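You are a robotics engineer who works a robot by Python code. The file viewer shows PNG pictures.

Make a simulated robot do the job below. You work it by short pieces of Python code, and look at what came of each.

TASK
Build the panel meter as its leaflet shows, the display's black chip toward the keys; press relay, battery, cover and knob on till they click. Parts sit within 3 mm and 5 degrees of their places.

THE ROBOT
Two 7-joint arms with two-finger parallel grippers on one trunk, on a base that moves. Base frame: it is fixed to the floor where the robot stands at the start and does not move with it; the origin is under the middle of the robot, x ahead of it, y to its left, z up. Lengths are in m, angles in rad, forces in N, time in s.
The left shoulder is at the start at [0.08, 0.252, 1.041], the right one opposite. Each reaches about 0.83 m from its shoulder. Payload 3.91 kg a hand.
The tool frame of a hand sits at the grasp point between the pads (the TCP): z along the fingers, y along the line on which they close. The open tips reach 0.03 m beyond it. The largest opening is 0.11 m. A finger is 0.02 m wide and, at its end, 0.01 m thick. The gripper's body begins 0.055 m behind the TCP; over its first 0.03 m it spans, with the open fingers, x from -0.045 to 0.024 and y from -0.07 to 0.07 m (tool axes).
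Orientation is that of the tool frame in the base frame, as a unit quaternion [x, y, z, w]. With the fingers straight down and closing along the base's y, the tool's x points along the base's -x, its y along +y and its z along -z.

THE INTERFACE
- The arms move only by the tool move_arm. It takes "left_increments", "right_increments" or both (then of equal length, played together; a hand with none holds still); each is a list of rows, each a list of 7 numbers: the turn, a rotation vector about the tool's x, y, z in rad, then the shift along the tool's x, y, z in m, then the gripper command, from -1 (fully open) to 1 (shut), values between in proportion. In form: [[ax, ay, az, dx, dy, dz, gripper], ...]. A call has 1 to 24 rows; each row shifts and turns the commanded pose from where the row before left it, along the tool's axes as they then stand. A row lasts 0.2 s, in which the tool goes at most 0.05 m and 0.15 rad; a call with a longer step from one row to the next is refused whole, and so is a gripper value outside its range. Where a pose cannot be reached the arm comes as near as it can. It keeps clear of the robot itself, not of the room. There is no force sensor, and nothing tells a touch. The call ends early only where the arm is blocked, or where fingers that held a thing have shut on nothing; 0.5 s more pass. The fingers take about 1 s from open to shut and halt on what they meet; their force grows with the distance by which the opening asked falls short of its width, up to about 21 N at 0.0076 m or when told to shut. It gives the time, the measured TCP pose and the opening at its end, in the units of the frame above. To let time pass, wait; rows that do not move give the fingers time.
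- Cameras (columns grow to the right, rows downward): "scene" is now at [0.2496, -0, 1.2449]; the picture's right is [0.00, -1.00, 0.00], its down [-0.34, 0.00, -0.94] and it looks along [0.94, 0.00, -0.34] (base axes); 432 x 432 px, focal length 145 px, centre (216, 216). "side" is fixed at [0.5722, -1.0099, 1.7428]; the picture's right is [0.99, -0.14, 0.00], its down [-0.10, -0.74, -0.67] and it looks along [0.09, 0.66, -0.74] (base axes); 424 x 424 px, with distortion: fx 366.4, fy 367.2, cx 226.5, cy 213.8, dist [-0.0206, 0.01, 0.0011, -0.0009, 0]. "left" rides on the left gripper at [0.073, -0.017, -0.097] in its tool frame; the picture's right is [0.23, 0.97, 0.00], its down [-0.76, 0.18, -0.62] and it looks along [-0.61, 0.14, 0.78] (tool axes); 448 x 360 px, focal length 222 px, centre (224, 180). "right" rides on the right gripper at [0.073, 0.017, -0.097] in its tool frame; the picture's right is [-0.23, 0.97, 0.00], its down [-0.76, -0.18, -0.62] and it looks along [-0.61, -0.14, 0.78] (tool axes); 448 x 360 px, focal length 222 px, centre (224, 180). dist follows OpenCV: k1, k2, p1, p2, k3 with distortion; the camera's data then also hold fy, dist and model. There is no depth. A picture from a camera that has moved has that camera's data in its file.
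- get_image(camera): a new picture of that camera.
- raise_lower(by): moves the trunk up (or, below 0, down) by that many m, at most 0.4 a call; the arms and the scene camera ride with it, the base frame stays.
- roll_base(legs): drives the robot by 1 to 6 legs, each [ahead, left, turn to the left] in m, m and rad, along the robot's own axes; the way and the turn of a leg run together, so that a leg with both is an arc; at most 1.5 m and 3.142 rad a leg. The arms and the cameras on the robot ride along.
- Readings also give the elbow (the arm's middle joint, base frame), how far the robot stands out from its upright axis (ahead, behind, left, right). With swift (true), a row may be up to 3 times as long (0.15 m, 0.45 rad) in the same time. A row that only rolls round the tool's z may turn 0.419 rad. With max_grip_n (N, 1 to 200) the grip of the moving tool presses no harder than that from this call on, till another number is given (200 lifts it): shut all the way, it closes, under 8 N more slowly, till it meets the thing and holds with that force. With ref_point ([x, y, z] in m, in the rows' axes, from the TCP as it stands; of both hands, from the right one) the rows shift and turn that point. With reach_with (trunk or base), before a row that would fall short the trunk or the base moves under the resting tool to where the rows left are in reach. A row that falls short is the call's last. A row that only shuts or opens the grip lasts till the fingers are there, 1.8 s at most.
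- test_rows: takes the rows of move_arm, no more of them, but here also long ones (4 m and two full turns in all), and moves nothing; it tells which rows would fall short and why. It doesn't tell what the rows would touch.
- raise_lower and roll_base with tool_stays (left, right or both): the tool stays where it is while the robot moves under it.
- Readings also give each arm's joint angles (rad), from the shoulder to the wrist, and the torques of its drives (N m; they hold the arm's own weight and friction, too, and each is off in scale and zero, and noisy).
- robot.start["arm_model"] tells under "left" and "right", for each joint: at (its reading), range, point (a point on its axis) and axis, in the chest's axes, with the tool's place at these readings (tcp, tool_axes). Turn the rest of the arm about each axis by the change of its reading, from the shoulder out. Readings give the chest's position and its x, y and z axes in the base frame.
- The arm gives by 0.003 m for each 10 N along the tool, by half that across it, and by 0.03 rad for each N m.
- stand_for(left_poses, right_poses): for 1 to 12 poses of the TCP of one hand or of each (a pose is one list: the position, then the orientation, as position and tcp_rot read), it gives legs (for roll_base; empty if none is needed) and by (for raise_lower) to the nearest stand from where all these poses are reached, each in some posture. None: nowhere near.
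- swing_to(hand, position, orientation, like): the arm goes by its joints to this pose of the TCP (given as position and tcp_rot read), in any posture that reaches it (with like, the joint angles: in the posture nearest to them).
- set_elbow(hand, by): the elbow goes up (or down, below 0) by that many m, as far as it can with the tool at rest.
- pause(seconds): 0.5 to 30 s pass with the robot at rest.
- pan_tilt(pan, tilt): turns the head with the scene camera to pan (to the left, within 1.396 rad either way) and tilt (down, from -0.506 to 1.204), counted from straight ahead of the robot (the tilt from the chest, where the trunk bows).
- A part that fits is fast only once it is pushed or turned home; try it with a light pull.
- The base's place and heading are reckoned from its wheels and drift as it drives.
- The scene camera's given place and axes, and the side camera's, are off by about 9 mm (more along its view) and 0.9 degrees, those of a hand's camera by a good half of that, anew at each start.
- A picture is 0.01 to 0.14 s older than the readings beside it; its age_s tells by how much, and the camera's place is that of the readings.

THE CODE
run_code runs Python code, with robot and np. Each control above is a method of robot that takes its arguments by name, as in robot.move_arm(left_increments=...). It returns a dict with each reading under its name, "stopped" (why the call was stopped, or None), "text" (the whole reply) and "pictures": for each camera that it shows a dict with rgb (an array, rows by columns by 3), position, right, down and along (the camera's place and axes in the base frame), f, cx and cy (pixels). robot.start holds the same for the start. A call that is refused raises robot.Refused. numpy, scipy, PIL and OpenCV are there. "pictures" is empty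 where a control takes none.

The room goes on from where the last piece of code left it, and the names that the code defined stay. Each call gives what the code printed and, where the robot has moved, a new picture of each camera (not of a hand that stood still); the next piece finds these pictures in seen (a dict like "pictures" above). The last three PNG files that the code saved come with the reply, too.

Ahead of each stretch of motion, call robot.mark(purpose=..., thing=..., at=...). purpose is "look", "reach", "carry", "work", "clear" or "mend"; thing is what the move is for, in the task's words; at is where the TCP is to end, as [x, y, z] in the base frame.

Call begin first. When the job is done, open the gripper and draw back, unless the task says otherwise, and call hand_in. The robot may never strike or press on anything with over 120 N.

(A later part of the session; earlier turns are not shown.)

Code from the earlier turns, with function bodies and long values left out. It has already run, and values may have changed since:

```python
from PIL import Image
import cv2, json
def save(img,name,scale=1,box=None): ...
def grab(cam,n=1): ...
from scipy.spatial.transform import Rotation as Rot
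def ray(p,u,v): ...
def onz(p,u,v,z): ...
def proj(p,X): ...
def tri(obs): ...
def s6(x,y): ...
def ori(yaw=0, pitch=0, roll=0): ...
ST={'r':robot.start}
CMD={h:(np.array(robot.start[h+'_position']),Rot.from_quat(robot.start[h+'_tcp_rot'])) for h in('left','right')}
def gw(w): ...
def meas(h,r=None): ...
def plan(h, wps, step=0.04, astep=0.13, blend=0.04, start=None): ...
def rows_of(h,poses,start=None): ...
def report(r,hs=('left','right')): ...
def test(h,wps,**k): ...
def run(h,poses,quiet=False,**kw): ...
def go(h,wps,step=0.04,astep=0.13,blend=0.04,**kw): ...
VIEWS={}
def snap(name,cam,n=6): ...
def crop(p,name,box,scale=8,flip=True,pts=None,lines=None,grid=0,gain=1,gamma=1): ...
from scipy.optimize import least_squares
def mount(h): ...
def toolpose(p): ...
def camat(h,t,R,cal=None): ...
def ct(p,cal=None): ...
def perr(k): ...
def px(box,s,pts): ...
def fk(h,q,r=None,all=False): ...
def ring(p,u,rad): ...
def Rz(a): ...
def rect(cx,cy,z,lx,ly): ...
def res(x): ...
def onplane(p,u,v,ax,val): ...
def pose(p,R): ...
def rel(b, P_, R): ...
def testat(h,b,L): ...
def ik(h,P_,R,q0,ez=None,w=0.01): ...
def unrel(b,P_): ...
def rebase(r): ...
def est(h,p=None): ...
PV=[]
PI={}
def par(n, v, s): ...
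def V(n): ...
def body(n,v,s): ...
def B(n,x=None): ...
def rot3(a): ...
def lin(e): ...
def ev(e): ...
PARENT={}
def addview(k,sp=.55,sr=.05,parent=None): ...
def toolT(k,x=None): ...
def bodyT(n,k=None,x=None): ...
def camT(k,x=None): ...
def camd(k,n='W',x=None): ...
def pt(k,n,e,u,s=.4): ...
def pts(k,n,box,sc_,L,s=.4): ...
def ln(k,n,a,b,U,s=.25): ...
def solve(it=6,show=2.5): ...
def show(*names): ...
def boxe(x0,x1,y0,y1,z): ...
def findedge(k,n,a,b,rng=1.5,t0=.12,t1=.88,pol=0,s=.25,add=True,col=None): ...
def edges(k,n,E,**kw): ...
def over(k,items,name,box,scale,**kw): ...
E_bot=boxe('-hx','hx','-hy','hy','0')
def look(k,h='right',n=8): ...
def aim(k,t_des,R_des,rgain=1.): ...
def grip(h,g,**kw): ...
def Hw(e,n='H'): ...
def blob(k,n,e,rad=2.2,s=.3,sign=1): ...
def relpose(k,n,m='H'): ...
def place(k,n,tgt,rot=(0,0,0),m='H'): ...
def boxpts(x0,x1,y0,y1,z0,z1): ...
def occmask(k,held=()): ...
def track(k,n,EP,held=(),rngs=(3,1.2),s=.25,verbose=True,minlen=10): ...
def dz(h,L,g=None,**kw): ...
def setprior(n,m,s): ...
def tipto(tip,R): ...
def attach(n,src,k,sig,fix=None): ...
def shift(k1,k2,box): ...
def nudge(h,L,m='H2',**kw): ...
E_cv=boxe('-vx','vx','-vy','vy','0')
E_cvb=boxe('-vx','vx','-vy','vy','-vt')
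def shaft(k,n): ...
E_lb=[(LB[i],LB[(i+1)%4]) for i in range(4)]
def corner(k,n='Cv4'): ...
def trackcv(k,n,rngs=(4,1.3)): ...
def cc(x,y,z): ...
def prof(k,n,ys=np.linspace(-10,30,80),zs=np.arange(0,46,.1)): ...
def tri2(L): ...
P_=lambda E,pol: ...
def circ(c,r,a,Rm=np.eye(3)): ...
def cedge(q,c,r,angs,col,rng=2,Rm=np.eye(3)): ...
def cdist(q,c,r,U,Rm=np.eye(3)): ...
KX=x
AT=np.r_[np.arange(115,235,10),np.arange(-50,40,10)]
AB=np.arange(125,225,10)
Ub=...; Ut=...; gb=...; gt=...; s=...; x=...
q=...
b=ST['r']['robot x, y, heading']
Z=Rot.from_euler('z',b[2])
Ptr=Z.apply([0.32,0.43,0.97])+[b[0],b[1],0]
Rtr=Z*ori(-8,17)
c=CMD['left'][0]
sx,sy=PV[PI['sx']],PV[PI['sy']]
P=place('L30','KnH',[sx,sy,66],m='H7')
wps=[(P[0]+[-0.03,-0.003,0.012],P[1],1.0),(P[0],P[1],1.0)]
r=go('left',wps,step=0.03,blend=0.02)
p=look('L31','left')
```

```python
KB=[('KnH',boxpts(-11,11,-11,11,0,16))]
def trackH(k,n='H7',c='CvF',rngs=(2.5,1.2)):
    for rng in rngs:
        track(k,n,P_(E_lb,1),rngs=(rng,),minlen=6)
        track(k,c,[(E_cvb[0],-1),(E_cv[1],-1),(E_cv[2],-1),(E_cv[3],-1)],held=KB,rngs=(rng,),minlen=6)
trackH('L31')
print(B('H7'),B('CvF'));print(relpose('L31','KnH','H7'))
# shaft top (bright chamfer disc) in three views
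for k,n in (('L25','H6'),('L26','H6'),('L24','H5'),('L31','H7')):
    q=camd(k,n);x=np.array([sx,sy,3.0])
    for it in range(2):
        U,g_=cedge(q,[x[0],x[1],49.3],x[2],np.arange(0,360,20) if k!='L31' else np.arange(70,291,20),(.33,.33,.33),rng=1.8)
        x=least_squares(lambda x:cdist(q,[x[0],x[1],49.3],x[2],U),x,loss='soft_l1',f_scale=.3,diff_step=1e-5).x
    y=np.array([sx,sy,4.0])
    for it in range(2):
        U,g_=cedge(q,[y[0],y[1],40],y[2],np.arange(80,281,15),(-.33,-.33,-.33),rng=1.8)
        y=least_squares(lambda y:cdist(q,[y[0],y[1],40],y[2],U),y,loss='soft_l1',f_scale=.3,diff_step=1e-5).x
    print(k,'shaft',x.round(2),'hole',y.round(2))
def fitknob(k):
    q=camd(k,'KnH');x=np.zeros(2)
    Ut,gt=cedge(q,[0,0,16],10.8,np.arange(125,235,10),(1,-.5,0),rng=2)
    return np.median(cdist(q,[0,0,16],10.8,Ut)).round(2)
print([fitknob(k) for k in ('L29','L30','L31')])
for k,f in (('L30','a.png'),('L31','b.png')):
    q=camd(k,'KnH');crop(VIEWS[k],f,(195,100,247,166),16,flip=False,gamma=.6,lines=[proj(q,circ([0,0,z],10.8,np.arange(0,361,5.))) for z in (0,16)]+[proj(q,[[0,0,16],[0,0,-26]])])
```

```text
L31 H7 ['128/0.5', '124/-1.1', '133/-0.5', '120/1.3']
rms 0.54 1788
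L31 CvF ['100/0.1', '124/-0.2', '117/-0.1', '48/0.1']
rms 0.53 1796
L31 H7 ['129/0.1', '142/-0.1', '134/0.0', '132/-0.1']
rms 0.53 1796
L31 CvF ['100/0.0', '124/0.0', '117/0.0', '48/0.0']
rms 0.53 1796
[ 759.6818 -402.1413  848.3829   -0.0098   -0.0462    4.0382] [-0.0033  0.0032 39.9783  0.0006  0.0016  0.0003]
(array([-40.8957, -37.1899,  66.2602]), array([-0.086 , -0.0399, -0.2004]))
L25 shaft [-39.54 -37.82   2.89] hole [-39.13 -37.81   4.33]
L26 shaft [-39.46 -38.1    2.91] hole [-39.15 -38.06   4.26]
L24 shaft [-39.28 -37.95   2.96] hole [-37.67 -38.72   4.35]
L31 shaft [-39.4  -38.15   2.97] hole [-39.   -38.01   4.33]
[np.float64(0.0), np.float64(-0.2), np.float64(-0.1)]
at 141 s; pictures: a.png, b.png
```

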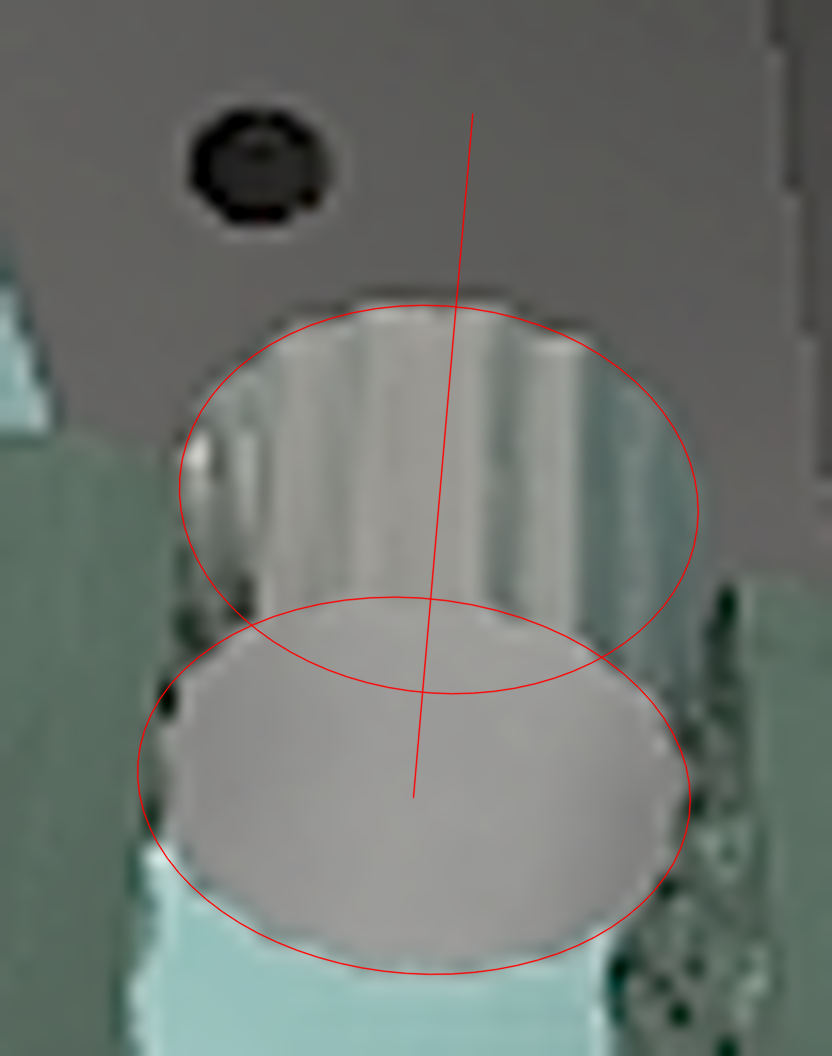

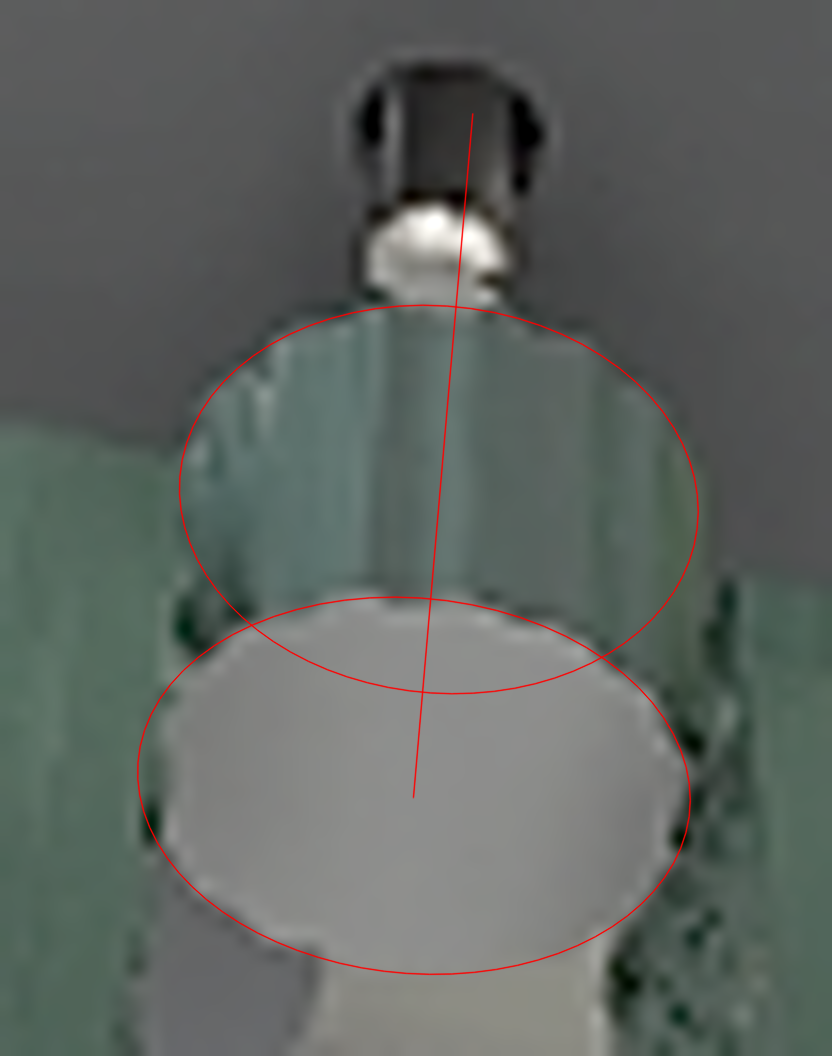

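```python
TG=np.array([-39.1,-38.3])
cur=relpose('L31','KnH','H7')[0];d=np.r_[TG,53]-cur
r=nudge('left',[(d[0],d[1],d[2]/2),tuple(d)],m='H7')
p=look('L32','left');trackH('L32',rngs=(2.5,1.2))
print(relpose('L32','KnH','H7'))
over('L32',[('CvF',E_cv),('H7',E_lb+['sx,sy,sz']),('KnH',['0,0,0'])],'a.png',(170,40,400,210),5,gamma=.6)
```

```text
t 141.3 stopped None base [0.1637, -0.8261, -0.194] chest [0.227, -0.8404, 1.0527]
left [ 0.7195 -0.4422  0.9421] err mm [0.5994 2.8116 1.8414] rot err deg [-0.15 -0.16 -0.11] w 0.0202 
  elbow [0.4101, -0.2833, 1.0494] q [2.157, 1.489, -1.319, 1.953, -1.672, 1.58, -2.431] 
  tau [7.39, -0.74, 7.79, -0.8, -0.31, -0.22, -0.11]
L32 [ 0.7181 -0.4451  0.9422] cam-cmd [-0.7734 -0.0942  1.9695] [-0.0773 -0.1523 -0.1395] read-cam [ 1.3728  2.9058 -0.1281] [-0.0732 -0.0032  0.0333]
L32 H7 ['134/1.2', '140/0.7', '138/-1.2', '86/0.2']
rms 0.53 1804
L32 CvF ['103/0.0', '132/-0.2', '133/-0.2', '49/-0.3']
rms 0.53 1812
L32 H7 ['134/0.0', '138/0.1', '137/0.0', '97/0.2']
rms 0.53 1812
L32 CvF ['103/0.0', '132/0.0', '132/0.0', '50/0.0']
rms 0.53 1812
(array([-38.1936, -38.9942,  54.0182]), array([-0.1116, -0.113 , -0.2056]))
at 141 s; pictures: scene, left, side, a.png
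```

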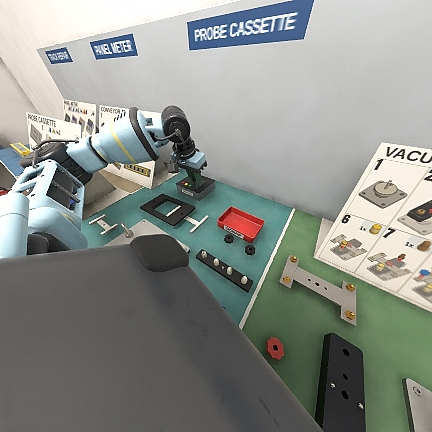

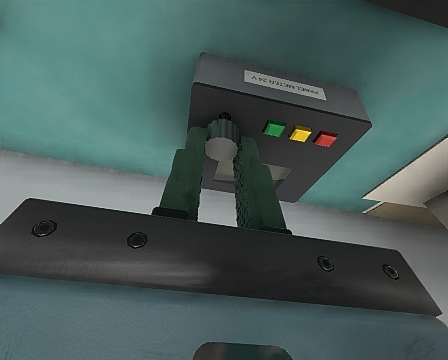

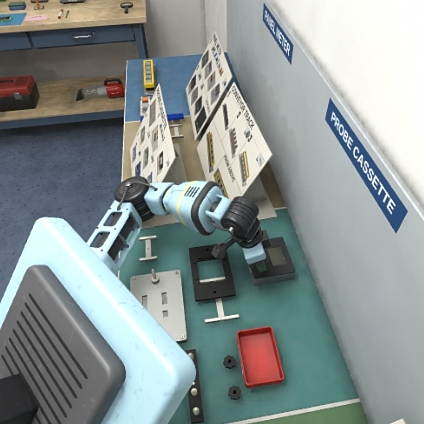

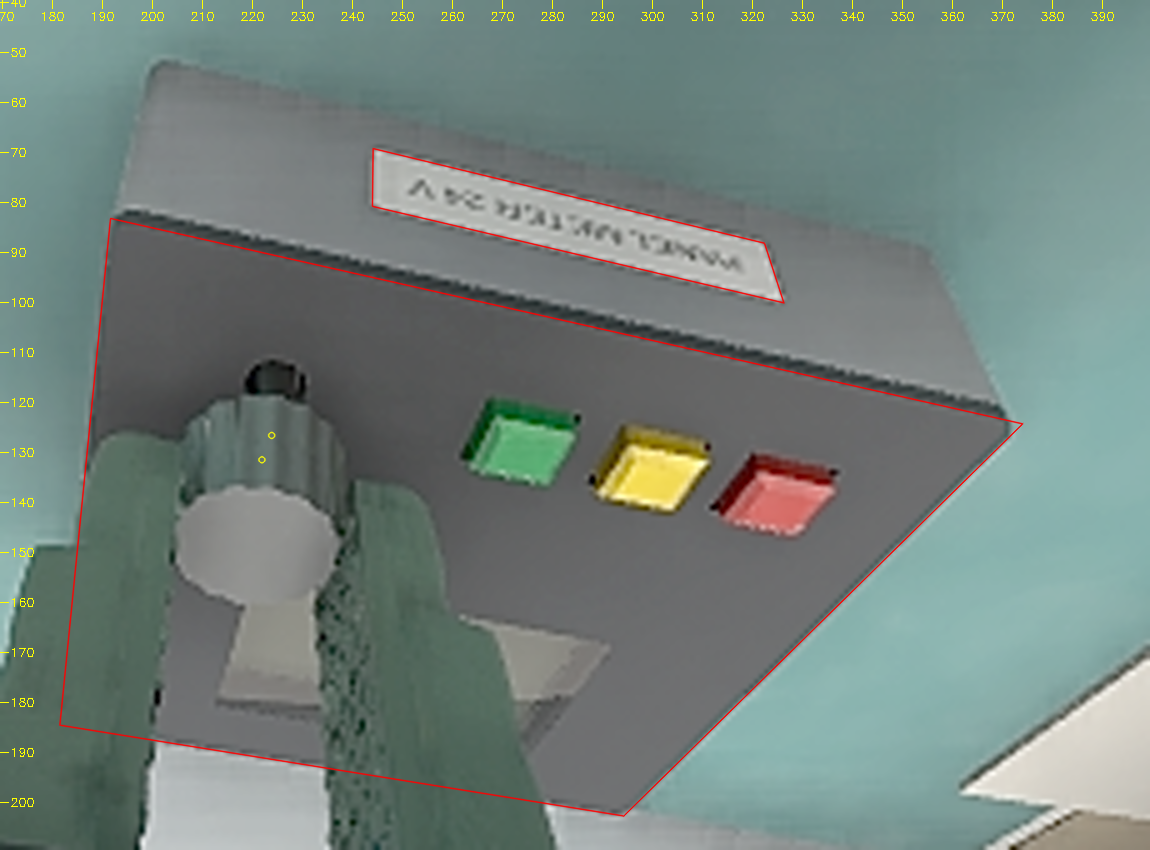

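```python
r=nudge('left',[(-0.5,0.4,-3.0)],m='H7')
p=look('L33','left');trackH('L33',rngs=(2.5,1.2))
print(relpose('L33','KnH','H7'))
```

```text
t 141.8 stopped None base [0.1637, -0.8262, -0.194] chest [0.227, -0.8404, 1.0527]
left [ 0.7176 -0.4436  0.9376] err mm [-0.7768  1.0479  0.342 ] rot err deg [-0.15 -0.16 -0.11] w 0.0202 
  elbow [0.41, -0.2836, 1.0477] q [2.15, 1.494, -1.323, 1.96, -1.676, 1.571, -2.428] 
  tau [7.96, -0.16, 7.72, -0.39, -0.19, -0.23, -0.04]
L33 [ 0.7162 -0.4433  0.9385] cam-cmd [-2.1623  1.3719  1.2595] [-0.0666 -0.0844 -0.0706] read-cam [ 1.3855 -0.324  -0.9175] [-0.0838 -0.0712 -0.0355]
L33 H7 ['129/-0.9', '136/-1.1', '137/1.0', '117/1.1']
rms 0.53 1820
L33 CvF ['101/0.0', '132/0.1', '128/0.1', '48/-0.1']
rms 0.53 1828
L33 H7 ['130/0.0', '140/0.0', '137/0.1', '120/0.2']
rms 0.53 1828
L33 CvF ['101/0.0', '132/0.0', '128/0.0', '48/0.0']
rms 0.53 1828
(array([-39.2348, -38.7266,  50.6938]), array([-0.0952, -0.0732, -0.1551]))
at 142 s; pictures: scene, left, side
```

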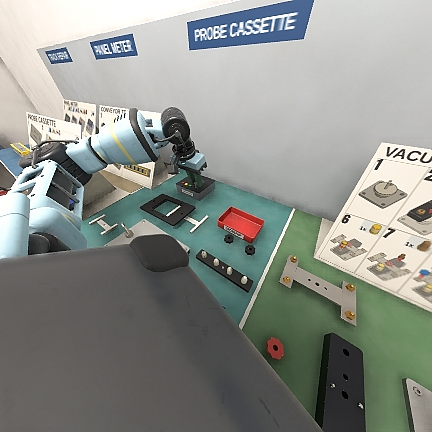

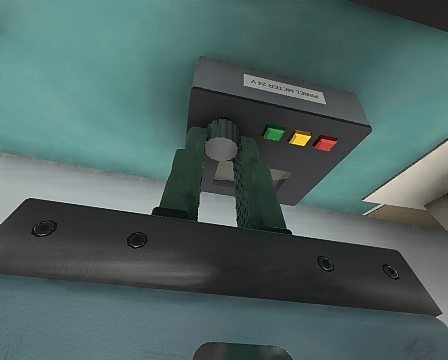

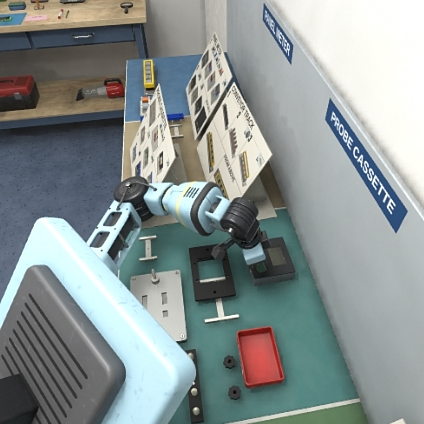

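```python
r=nudge('left',[(0.1,0.2,-2.5),(0.1,0.3,-5.0),(0.1,0.3,-7.5),(0.1,0.3,-9.5)],m='H7')
p=look('L34','left');trackH('L34',rngs=(2.5,1.2))
print(relpose('L34','KnH','H7'),fitknob('L34'))
q=camd('L34','KnH');crop(p,'a.png',(170,50,300,170),8,flip=False,gamma=.6,lines=[proj(q,circ([0,0,z],10.8,np.arange(0,361,5.))) for z in (0,16)])
```

```text
t 142.8 stopped None base [0.1637, -0.8261, -0.194] chest [0.2268, -0.8403, 1.0528]
left [ 0.7192 -0.4429  0.9307] err mm [0.7345 1.4428 2.9419] rot err deg [-0.05  0.09 -0.09] w 0.0202 
  elbow [0.4095, -0.2851, 1.0461] q [2.133, 1.494, -1.332, 1.962, -1.688, 1.55, -2.424] 
  tau [6.85, -1.16, 6.91, -0.11, -0.03, -0.62, -0.02]
L34 [ 0.7177 -0.4449  0.9303] cam-cmd [-0.8054 -0.5319  2.519 ] [-0.066  -0.0604 -0.0111] read-cam [1.5399 1.9746 0.4229] [ 0.0206  0.152  -0.0807]
L34 H7 ['124/0.8', '133/0.9', '132/-0.8', '86/-0.9']
rms 0.53 1836
L34 CvF ['98/0.1', '127/-0.2', '134/-0.3', '41/-0.3']
rms 0.53 1844
L34 H7 ['124/0.0', '131/0.0', '132/0.0', '94/0.1']
rms 0.53 1844
L34 CvF ['98/0.0', '127/0.0', '134/0.0', '41/-0.1']
rms 0.53 1844
(array([-38.5129, -38.5856,  42.0919]), array([-0.0244,  0.0217, -0.1867])) -0.1
at 143 s; pictures: scene, left, side, a.png
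```

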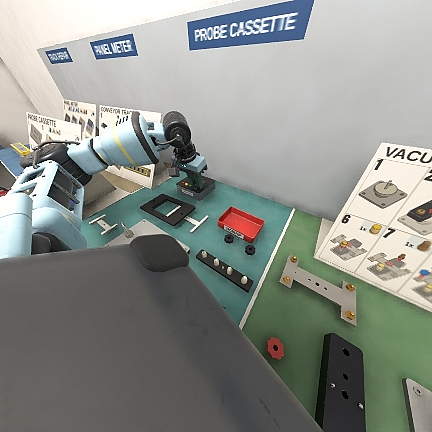

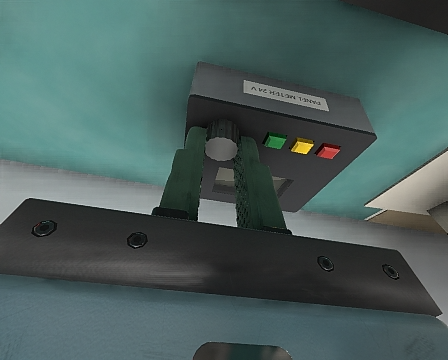

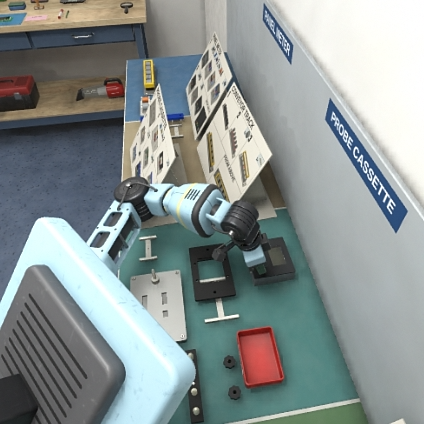

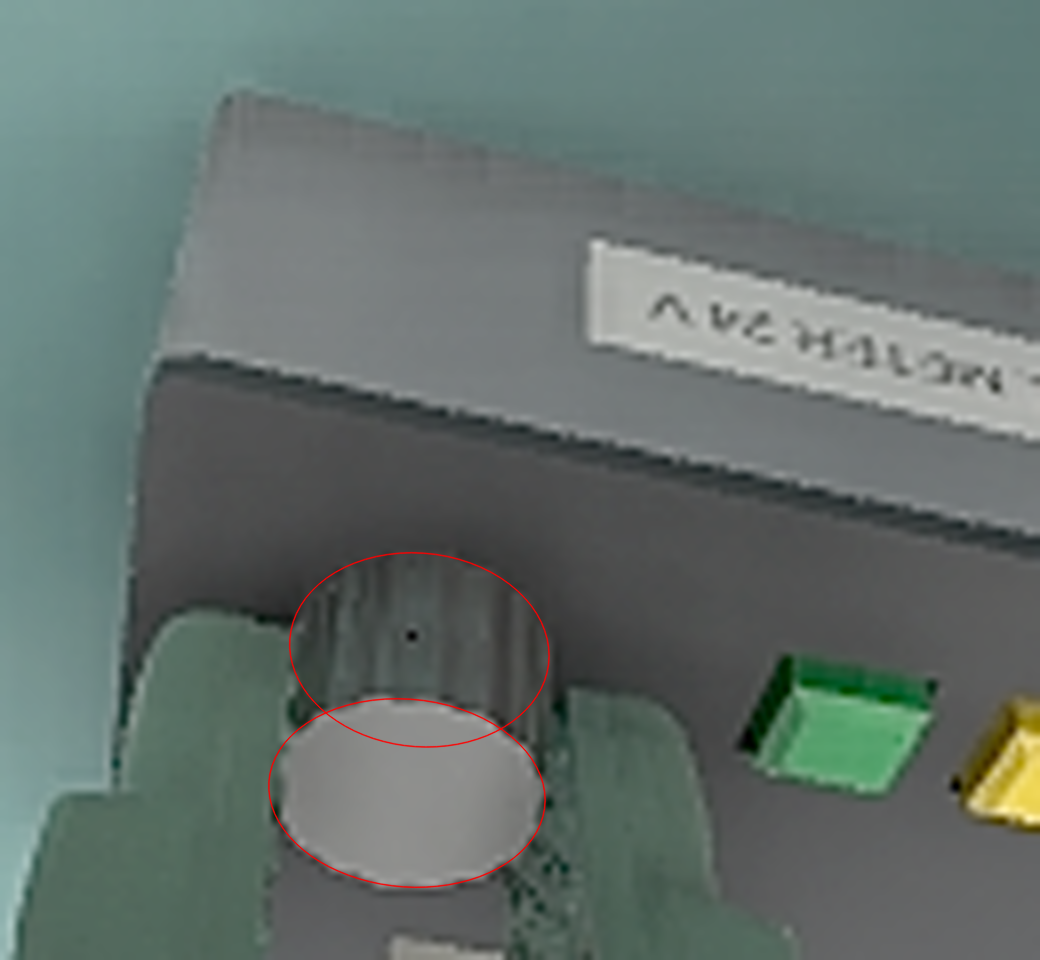

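```python
robot.mark(purpose='work',thing='knob',at=[0.719,-0.443,0.929])
Z0=CMD['left'][0].copy()
r=dz('left',[-3,-6,-9,-11])
p=look('L35','left');trackH('L35',rngs=(2.5,1.2))
print(relpose('L35','KnH','H7'),fitknob('L35'))
q=camd('L35','KnH');crop(p,'a.png',(170,50,300,170),8,flip=False,gamma=.6,lines=[proj(q,circ([0,0,z],10.8,np.arange(0,361,5.))) for z in (0,16)])
```

```text
t 143.9 stopped None base [0.1637, -0.8262, -0.194] chest [0.2259, -0.842, 1.0529]
left [ 0.7194 -0.443   0.9243] err mm [0.9345 1.3428 7.5419] rot err deg [ 0.07 -0.85  0.15] w 0.0202 
  elbow [0.4047, -0.2819, 1.0463] q [2.119, 1.504, -1.333, 1.972, -1.7, 1.524, -2.419] 
  tau [2.23, -0.92, 2.47, 0.05, 0.83, 0.12, -0.15]
L35 [ 0.718  -0.4439  0.9257] cam-cmd [-0.4707  0.4489  8.9673] [ 0.0242 -0.8321  0.0295] read-cam [ 1.4053  0.8938 -1.4253] [ 0.041  -0.0138  0.1253]
L35 H7 ['123/1.3', '147/1.4', '132/-1.2', '135/-1.0']
rms 0.53 1852
L35 CvF ['100/-0.1', '126/-0.1', '132/0.1', '63/0.3']
rms 0.53 1860
L35 H7 ['123/0.0', '145/0.0', '131/0.1', '151/-0.2']
rms 0.53 1860
L35 CvF ['100/0.0', '126/0.0', '132/0.0', '58/0.1']
rms 0.53 1860
(array([-38.2478, -38.1687,  37.2763]), array([ 0.0114, -0.7844, -0.111 ])) -0.7
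at 144 s; pictures: scene, left, side, a.png
```

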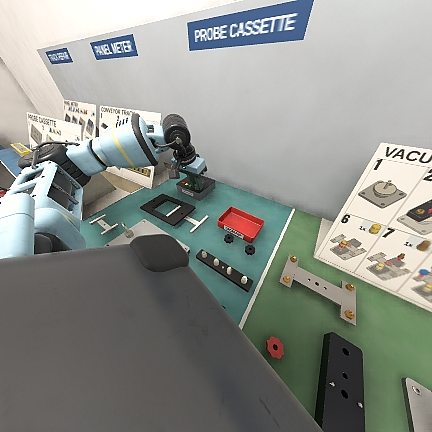

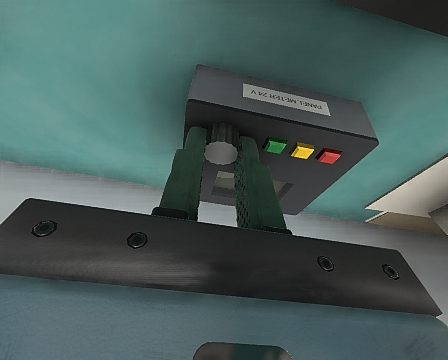

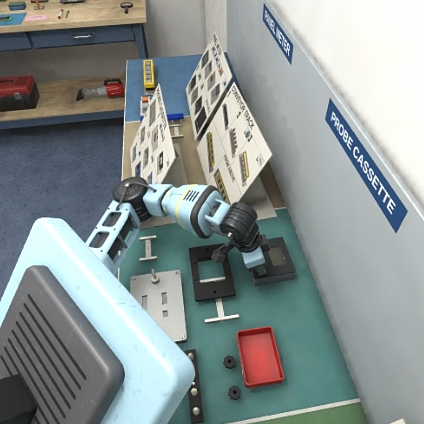

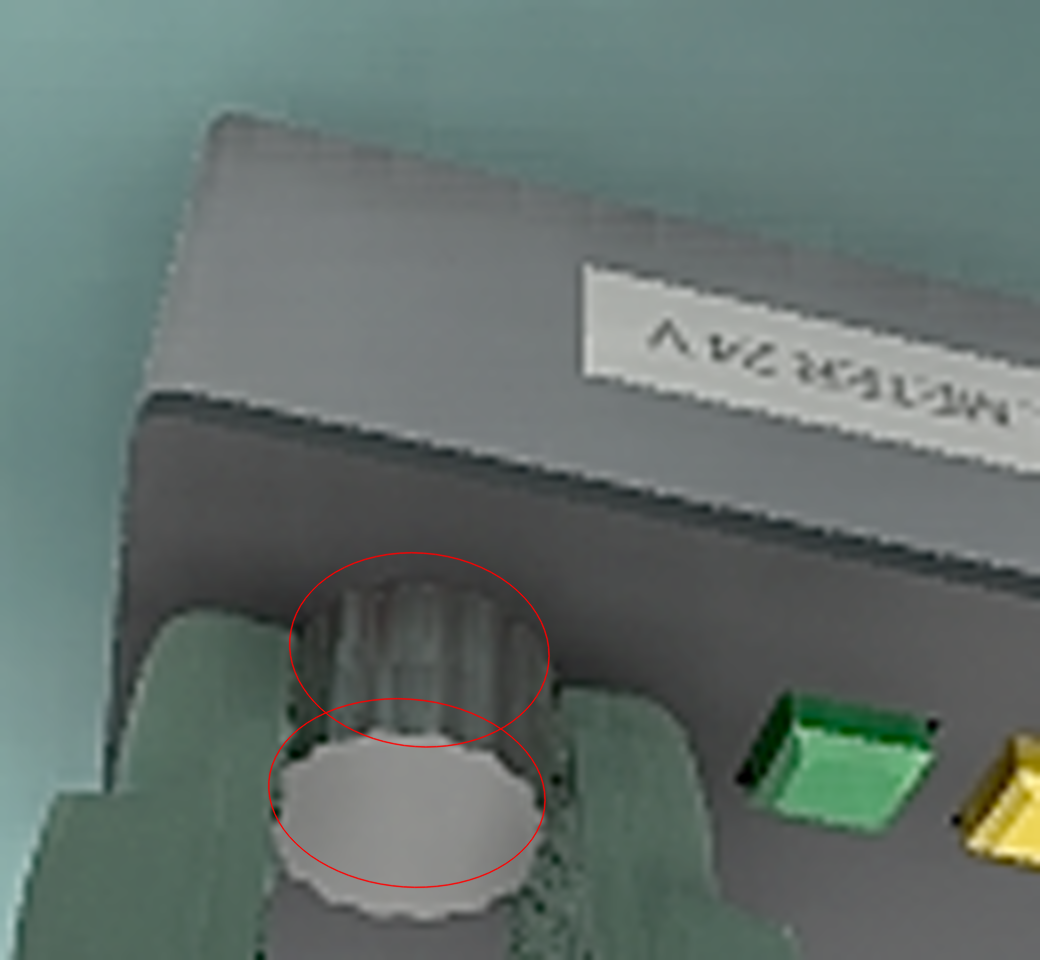

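```python
def knobtop(k,n='H7',z0=57.,show=None,ang=np.r_[np.arange(115,240,10),np.arange(-30,31,10)],col=(.6,.1,.3)):
    q=camd(k,n);x=np.array([-38.1,z0])
    for it in range(3):
        U,g_=cedge(q,[-39.1,x[0],x[1]],10.8,ang,col,rng=2.5 if it==0 else 1.5)
        s=least_squares(lambda x:cdist(q,[-39.1,x[0],x[1]],10.8,U),x,loss='soft_l1',f_scale=.3,diff_step=1e-5);x=s.x
    if show:crop(VIEWS[k],show,(195,112,247,172),16,flip=False,gamma=.6,pts=U,lines=[proj(q,circ([-39.1,x[0],z],10.8,np.arange(0,361,5.))) for z in (x[1]-16,x[1])])
    return x.round(2),round(np.std(s.fun),2)
print(knobtop('L34',z0=58.5,show='a.png'),knobtop('L35',show='b.png'),corner('L35','H7'))
```

```text
(array([-38.66,  58.69]), np.float64(0.21)) (array([-38.19,  57.13]), np.float64(0.19)) (array([-44.6808, -38.2424,  43.1313]), array([  0.0503, -17.7561,  -0.1469]))
at 144 s; pictures: a.png, b.png
```

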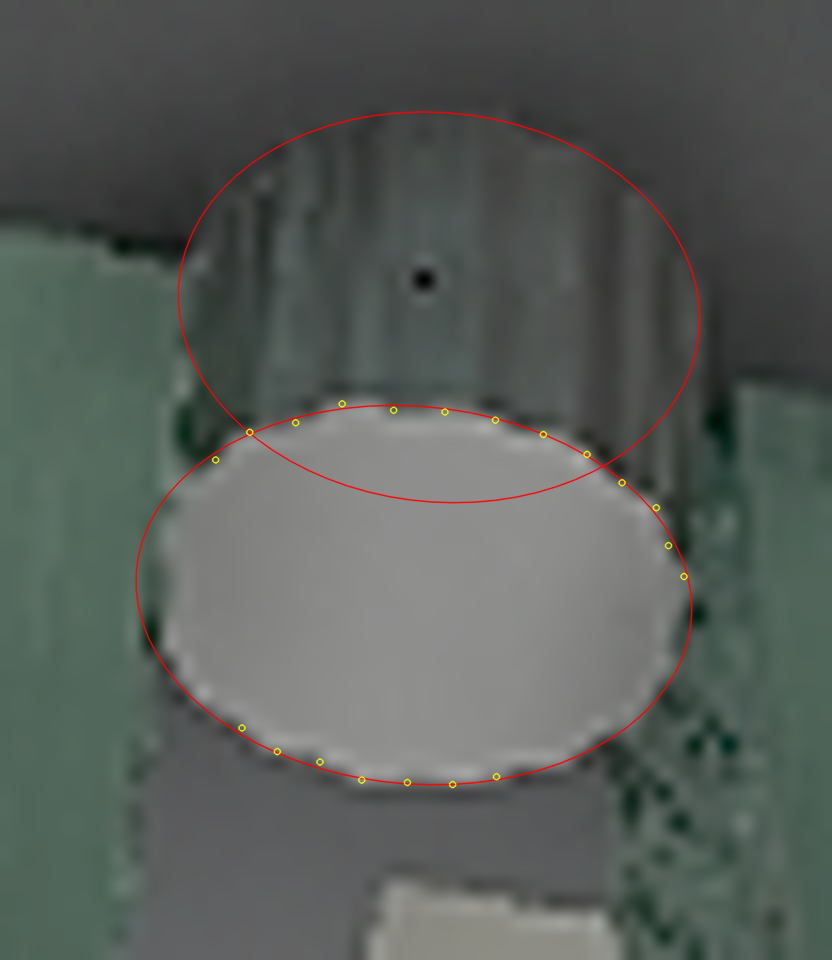

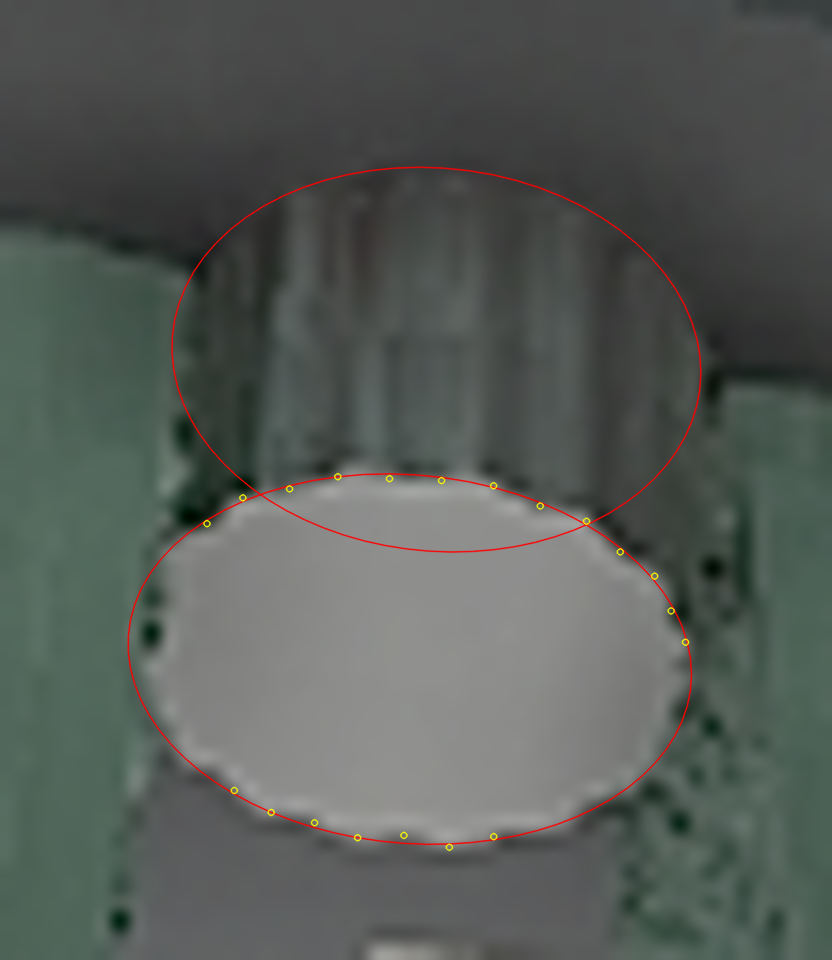

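```python
r=dz('left',[4,7.5,9.5,11])
p=look('L36','left')
body('H8',B('H7'),[1.5,1.5,2.5,1.5,1.5,1]);PARENT['CvG']='H8';body('CvG',[0,0,40,0,0,0],[.08,.08,.12,.03,.03,.03])
trackH('L36','H8','CvG',rngs=(4,1.2))
print(B('H7'),B('H8'),B('vL36'),sep='\n')
print(relpose('L36','KnH','H7'),relpose('L36','KnH','H8'),knobtop('L36','H8',show='b.png'))
over('L36',[('CvF',E_cv),('H7',E_lb+E_bot[:1])],'a.png',(170,50,400,220),5,gamma=.6)
```

```text
t 145.0 stopped None base [0.1637, -0.8262, -0.194] chest [0.2277, -0.8416, 1.052]
left [ 0.7195 -0.4438  0.9262] err mm [ 1.0345  0.5428 -1.5581] rot err deg [-0.16  0.09 -0.11] w 0.02 
  elbow [0.4073, -0.2842, 1.046] q [2.121, 1.496, -1.326, 1.96, -1.686, 1.543, -2.424] 
  tau [9.6, 0.32, 8.98, -0.85, -0.22, -0.23, -0.14]
L36 [ 0.7179 -0.4433  0.9264] cam-cmd [-0.5362  1.074  -1.3874] [-0.2035  0.0878 -0.1427] read-cam [ 1.5708 -0.5312 -0.1706] [0.0449 0.0001 0.034 ]
L36 H8 ['132/0.6', '148/0.2', '137/-1.0', '167/-0.6']
rms 0.53 1868
L36 CvG ['105/0.1', '130/-0.0', '130/0.2', '59/-0.1']
rms 0.53 1876
L36 H8 ['133/0.0', '146/-0.1', '137/0.0', '173/0.0']
rms 0.53 1876
L36 CvG ['105/0.0', '130/0.0', '130/0.0', '59/0.0']
rms 0.53 1876
[ 760.0756 -402.0031  848.4249   -0.0293   -0.071     4.0875]
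[ 759.6998 -402.2332  848.7156   -0.2021    0.7813    4.3121]
[ 0.0497  0.0309 -0.014   0.0005 -0.0014 -0.0007]
(array([-38.1879, -38.4499,  38.416 ]), array([-0.1659,  0.1389, -0.28  ])) (array([-38.5098, -38.2112,  37.4415]), array([ 0.0106, -0.7122, -0.5072])) (array([-38.2 ,  57.24]), np.float64(0.16))
at 145 s; pictures: scene, side, b.png, a.png
```

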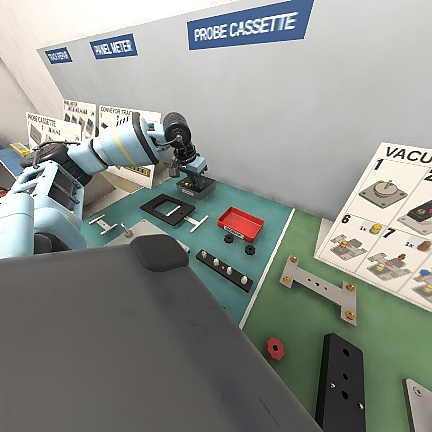

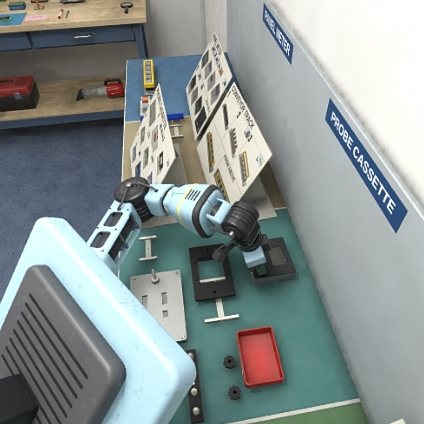

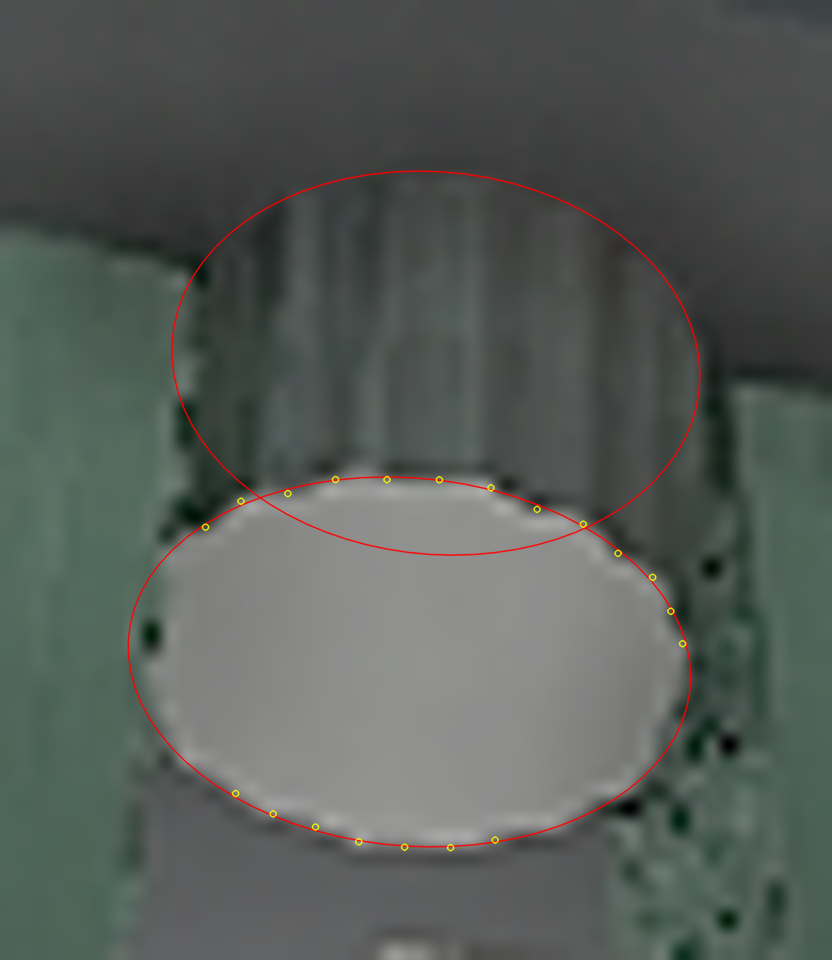

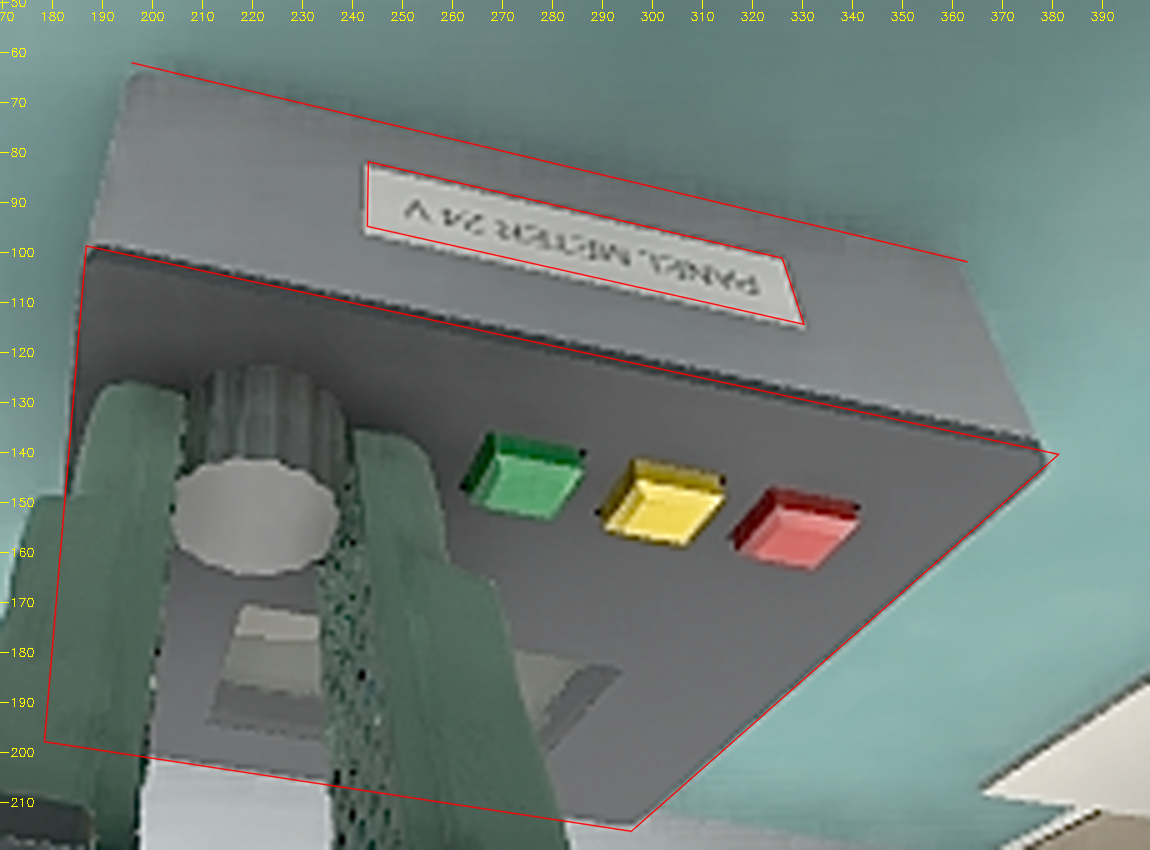

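```python
r=dz('left',[-3.0])
c,R=CMD['left']
end=c+[-0.075,0.01,0.075]
robot.mark(purpose='clear',thing='knob',at=[float(a) for a in end])
r=grip('left',gw(0.031))
r=go('left',[(c+[-0.004,0,0.035],None,gw(0.031)),(end,None,gw(0.07))],step=0.025,blend=0.02)
p=look('L37','left')
body('H9',B('H7'),[2,2,.4,.1,.1,1]);PARENT['CvJ']='H9';body('CvJ',[0,0,40.6,0,0,0],[.5,.5,1,.7,.7,.5])
KB=[('H9',boxpts(-50,-28,-49,-27,41,57))]
trackH('L37','H9','CvJ',rngs=(3,1.2))
print(B('H9'),B('CvJ'),knobtop('L37','H9',ang=np.arange(0,360,12)))
print([(float(a),float(b)) for a,b in prof('L37','H9')])
crop(p,'a.png',(140,70,380,230),5,flip=True,gamma=.6)
crop(VIEWS['L1'],'b.png',(20,0,320,110),4,flip=True)
d=snap('D9','side');crop(d,'c.png',(110,50,340,424),2.8,flip=False)
```

```text
t 145.5 stopped None base [0.1637, -0.8262, -0.194] chest [0.2272, -0.8418, 1.0521]
left [ 0.7193 -0.4439  0.9256] err mm [0.8345 0.4428 0.8419] rot err deg [-0.03 -0.27 -0.09] w 0.02 
  elbow [0.4076, -0.2845, 1.0479] q [2.117, 1.497, -1.328, 1.965, -1.693, 1.534, -2.421] 
  tau [7.97, 0.57, 7.8, -0.75, -0.49, -0.22, -0.07]
t 146.1 stopped None base [0.1637, -0.8261, -0.194] chest [0.2275, -0.8417, 1.052]
left [ 0.7204 -0.4439  0.927 ] err mm [1.9345 0.4428 2.2419] rot err deg [-0.03 -0.27 -0.09] w 0.0308 
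  elbow [0.4086, -0.2823, 1.047] q [2.115, 1.497, -1.326, 1.962, -1.693, 1.536, -2.424] 
  tau [8.22, -0.76, 7.51, -0.88, -0.16, -0.1, -0.07]
t 147.6 stopped None base [0.1637, -0.8262, -0.194] chest [0.2274, -0.8417, 1.052]
left [ 0.6452 -0.4335  1.001 ] err mm [1.7345 0.8428 1.2419] rot err deg [ 0.19 -0.26 -0.06] w 0.0705 
  elbow [0.3612, -0.271, 1.0539] q [2.22, 1.634, -1.155, 2.129, -1.529, 1.763, -2.398] 
  tau [4.9, -1.73, 6.85, -1.79, -0.19, -0.02, -0.09]
L37 [ 0.6429 -0.4355  1.0007] cam-cmd [-0.5252 -1.145   0.9636] [ 0.1164 -0.2784 -0.0346] read-cam [2.2597 1.9878 0.2783] [ 0.0771  0.0211 -0.0211]
L37 H9 ['143/0.7', '134/1.4', '144/-0.7', '128/-1.3']
rms 0.53 1884
L37 CvJ ['122/-0.3', '111/0.3', '120/0.4', '89/0.1']
rms 0.52 1892
L37 H9 ['142/0.0', '132/0.0', '143/0.0', '137/0.0']
rms 0.52 1892
L37 CvJ ['122/0.0', '115/0.1', '120/0.0', '89/0.1']
rms 0.52 1892
[ 761.122  -402.7833  848.365    -0.0268   -0.0664    4.4836] [ 0.013  -0.0179 40.0698  0.0401  0.0932  0.0812] (array([-38.06,  57.17]), np.float64(0.14))
[(7.9, -1.3), (10.4, 5.5), (12.6, -0.8), (15.8, -2.5), (19.8, 2.8), (22.5, 0.8), (24.6, -5.8), (26.9, 1.5), (35.1, 1.3), (37.3, -5.2), (39.7, 3.3), (42.0, -0.6)]
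at 148 s; pictures: scene, left, side, a.png, b.png, c.png
```

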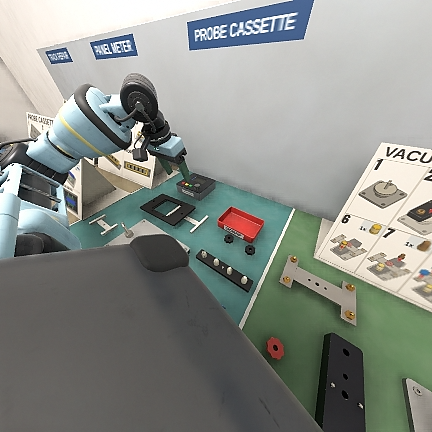

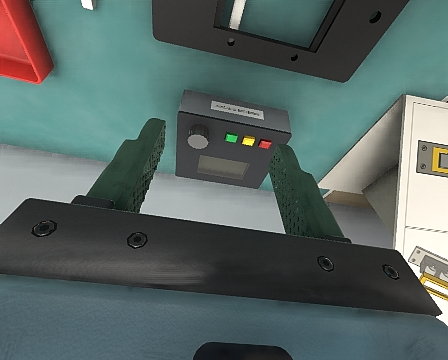

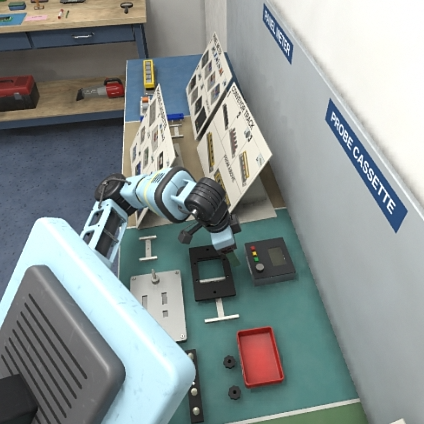

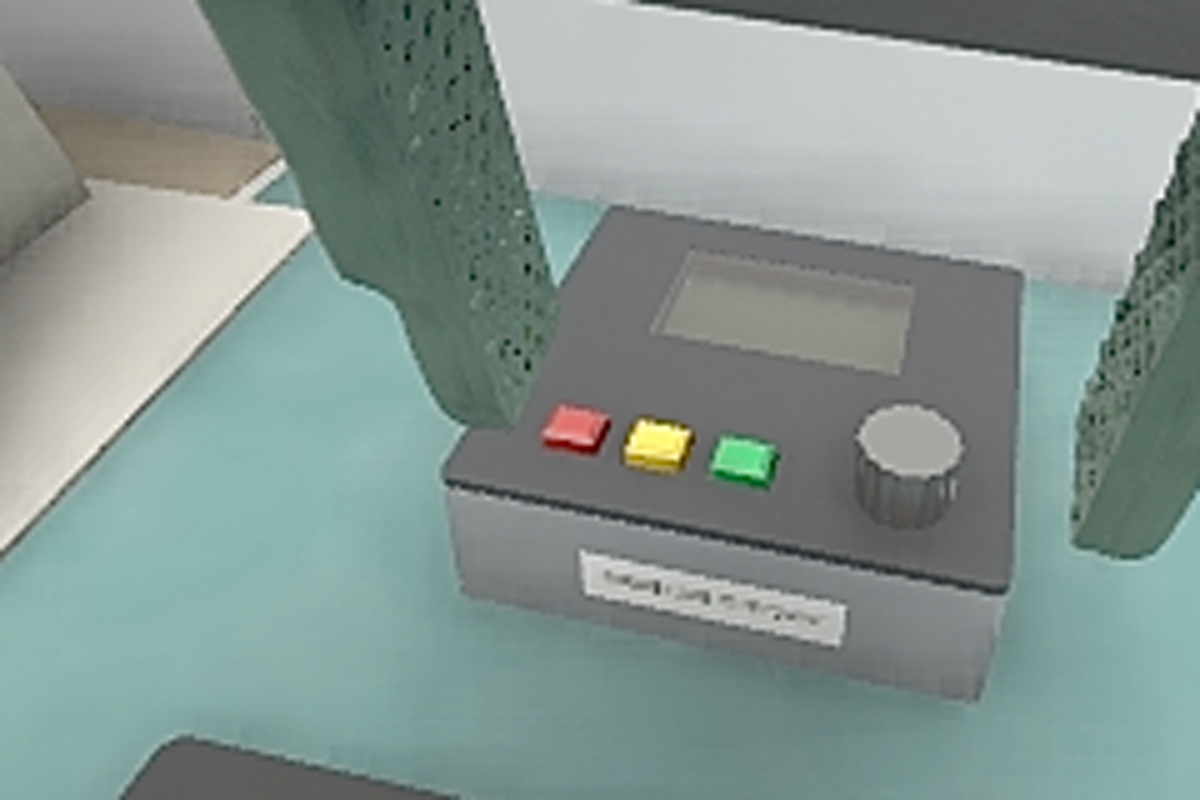

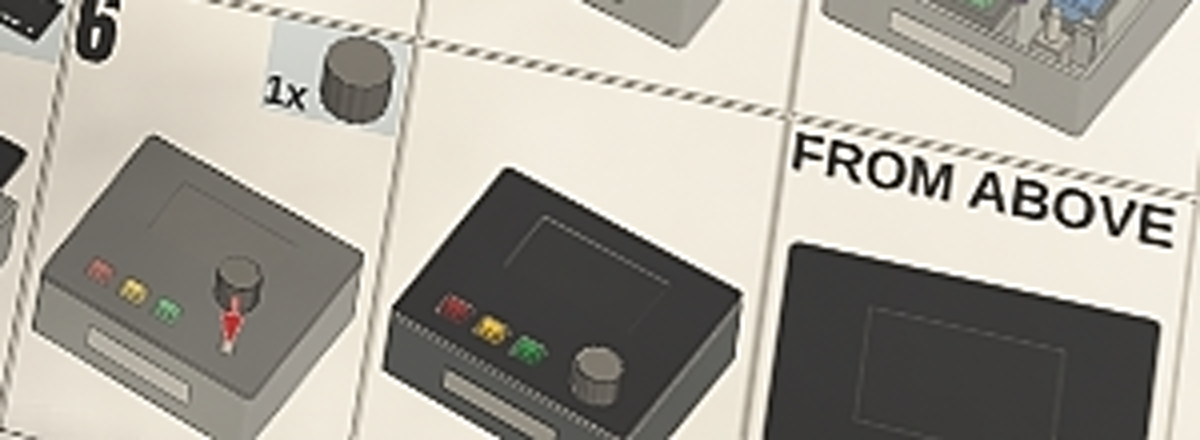

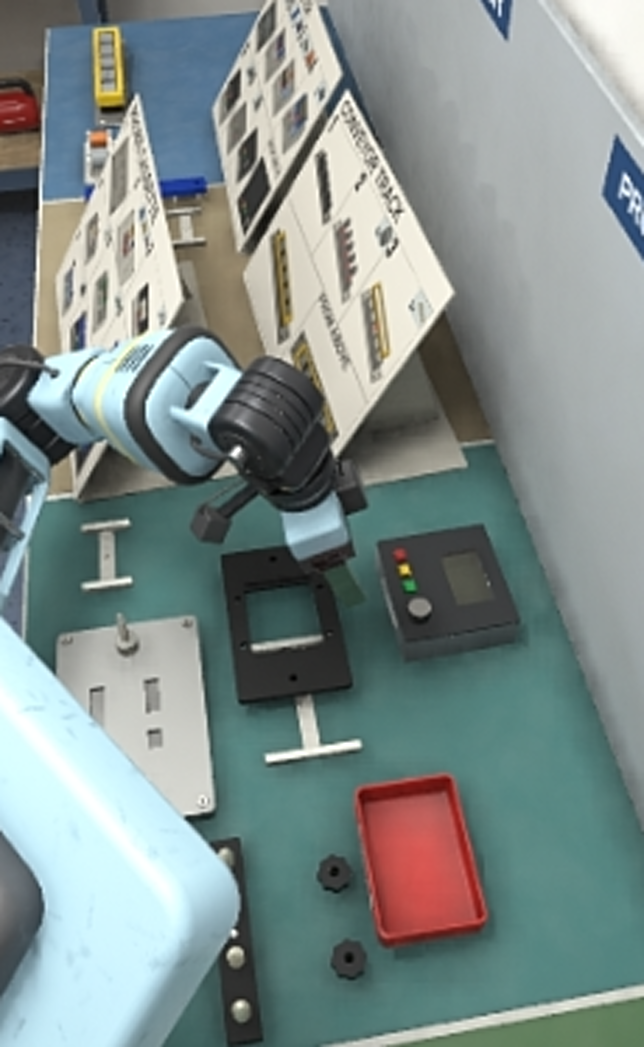

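```python
a=np.asarray(VIEWS['D1']['rgb'],float);b=np.asarray(VIEWS['D9']['rgb'],float)
df=np.clip(np.abs(a-b)*3,0,255)
Image.fromarray(cv2.resize(np.hstack([a[:,100:380],b[:,100:380],df[:,100:380]]).astype(np.uint8),None,fx=1.8,fy=1.8,interpolation=cv2.INTER_CUBIC)).save('a.png')
```

```text
at 148 s; pictures: a.png
```

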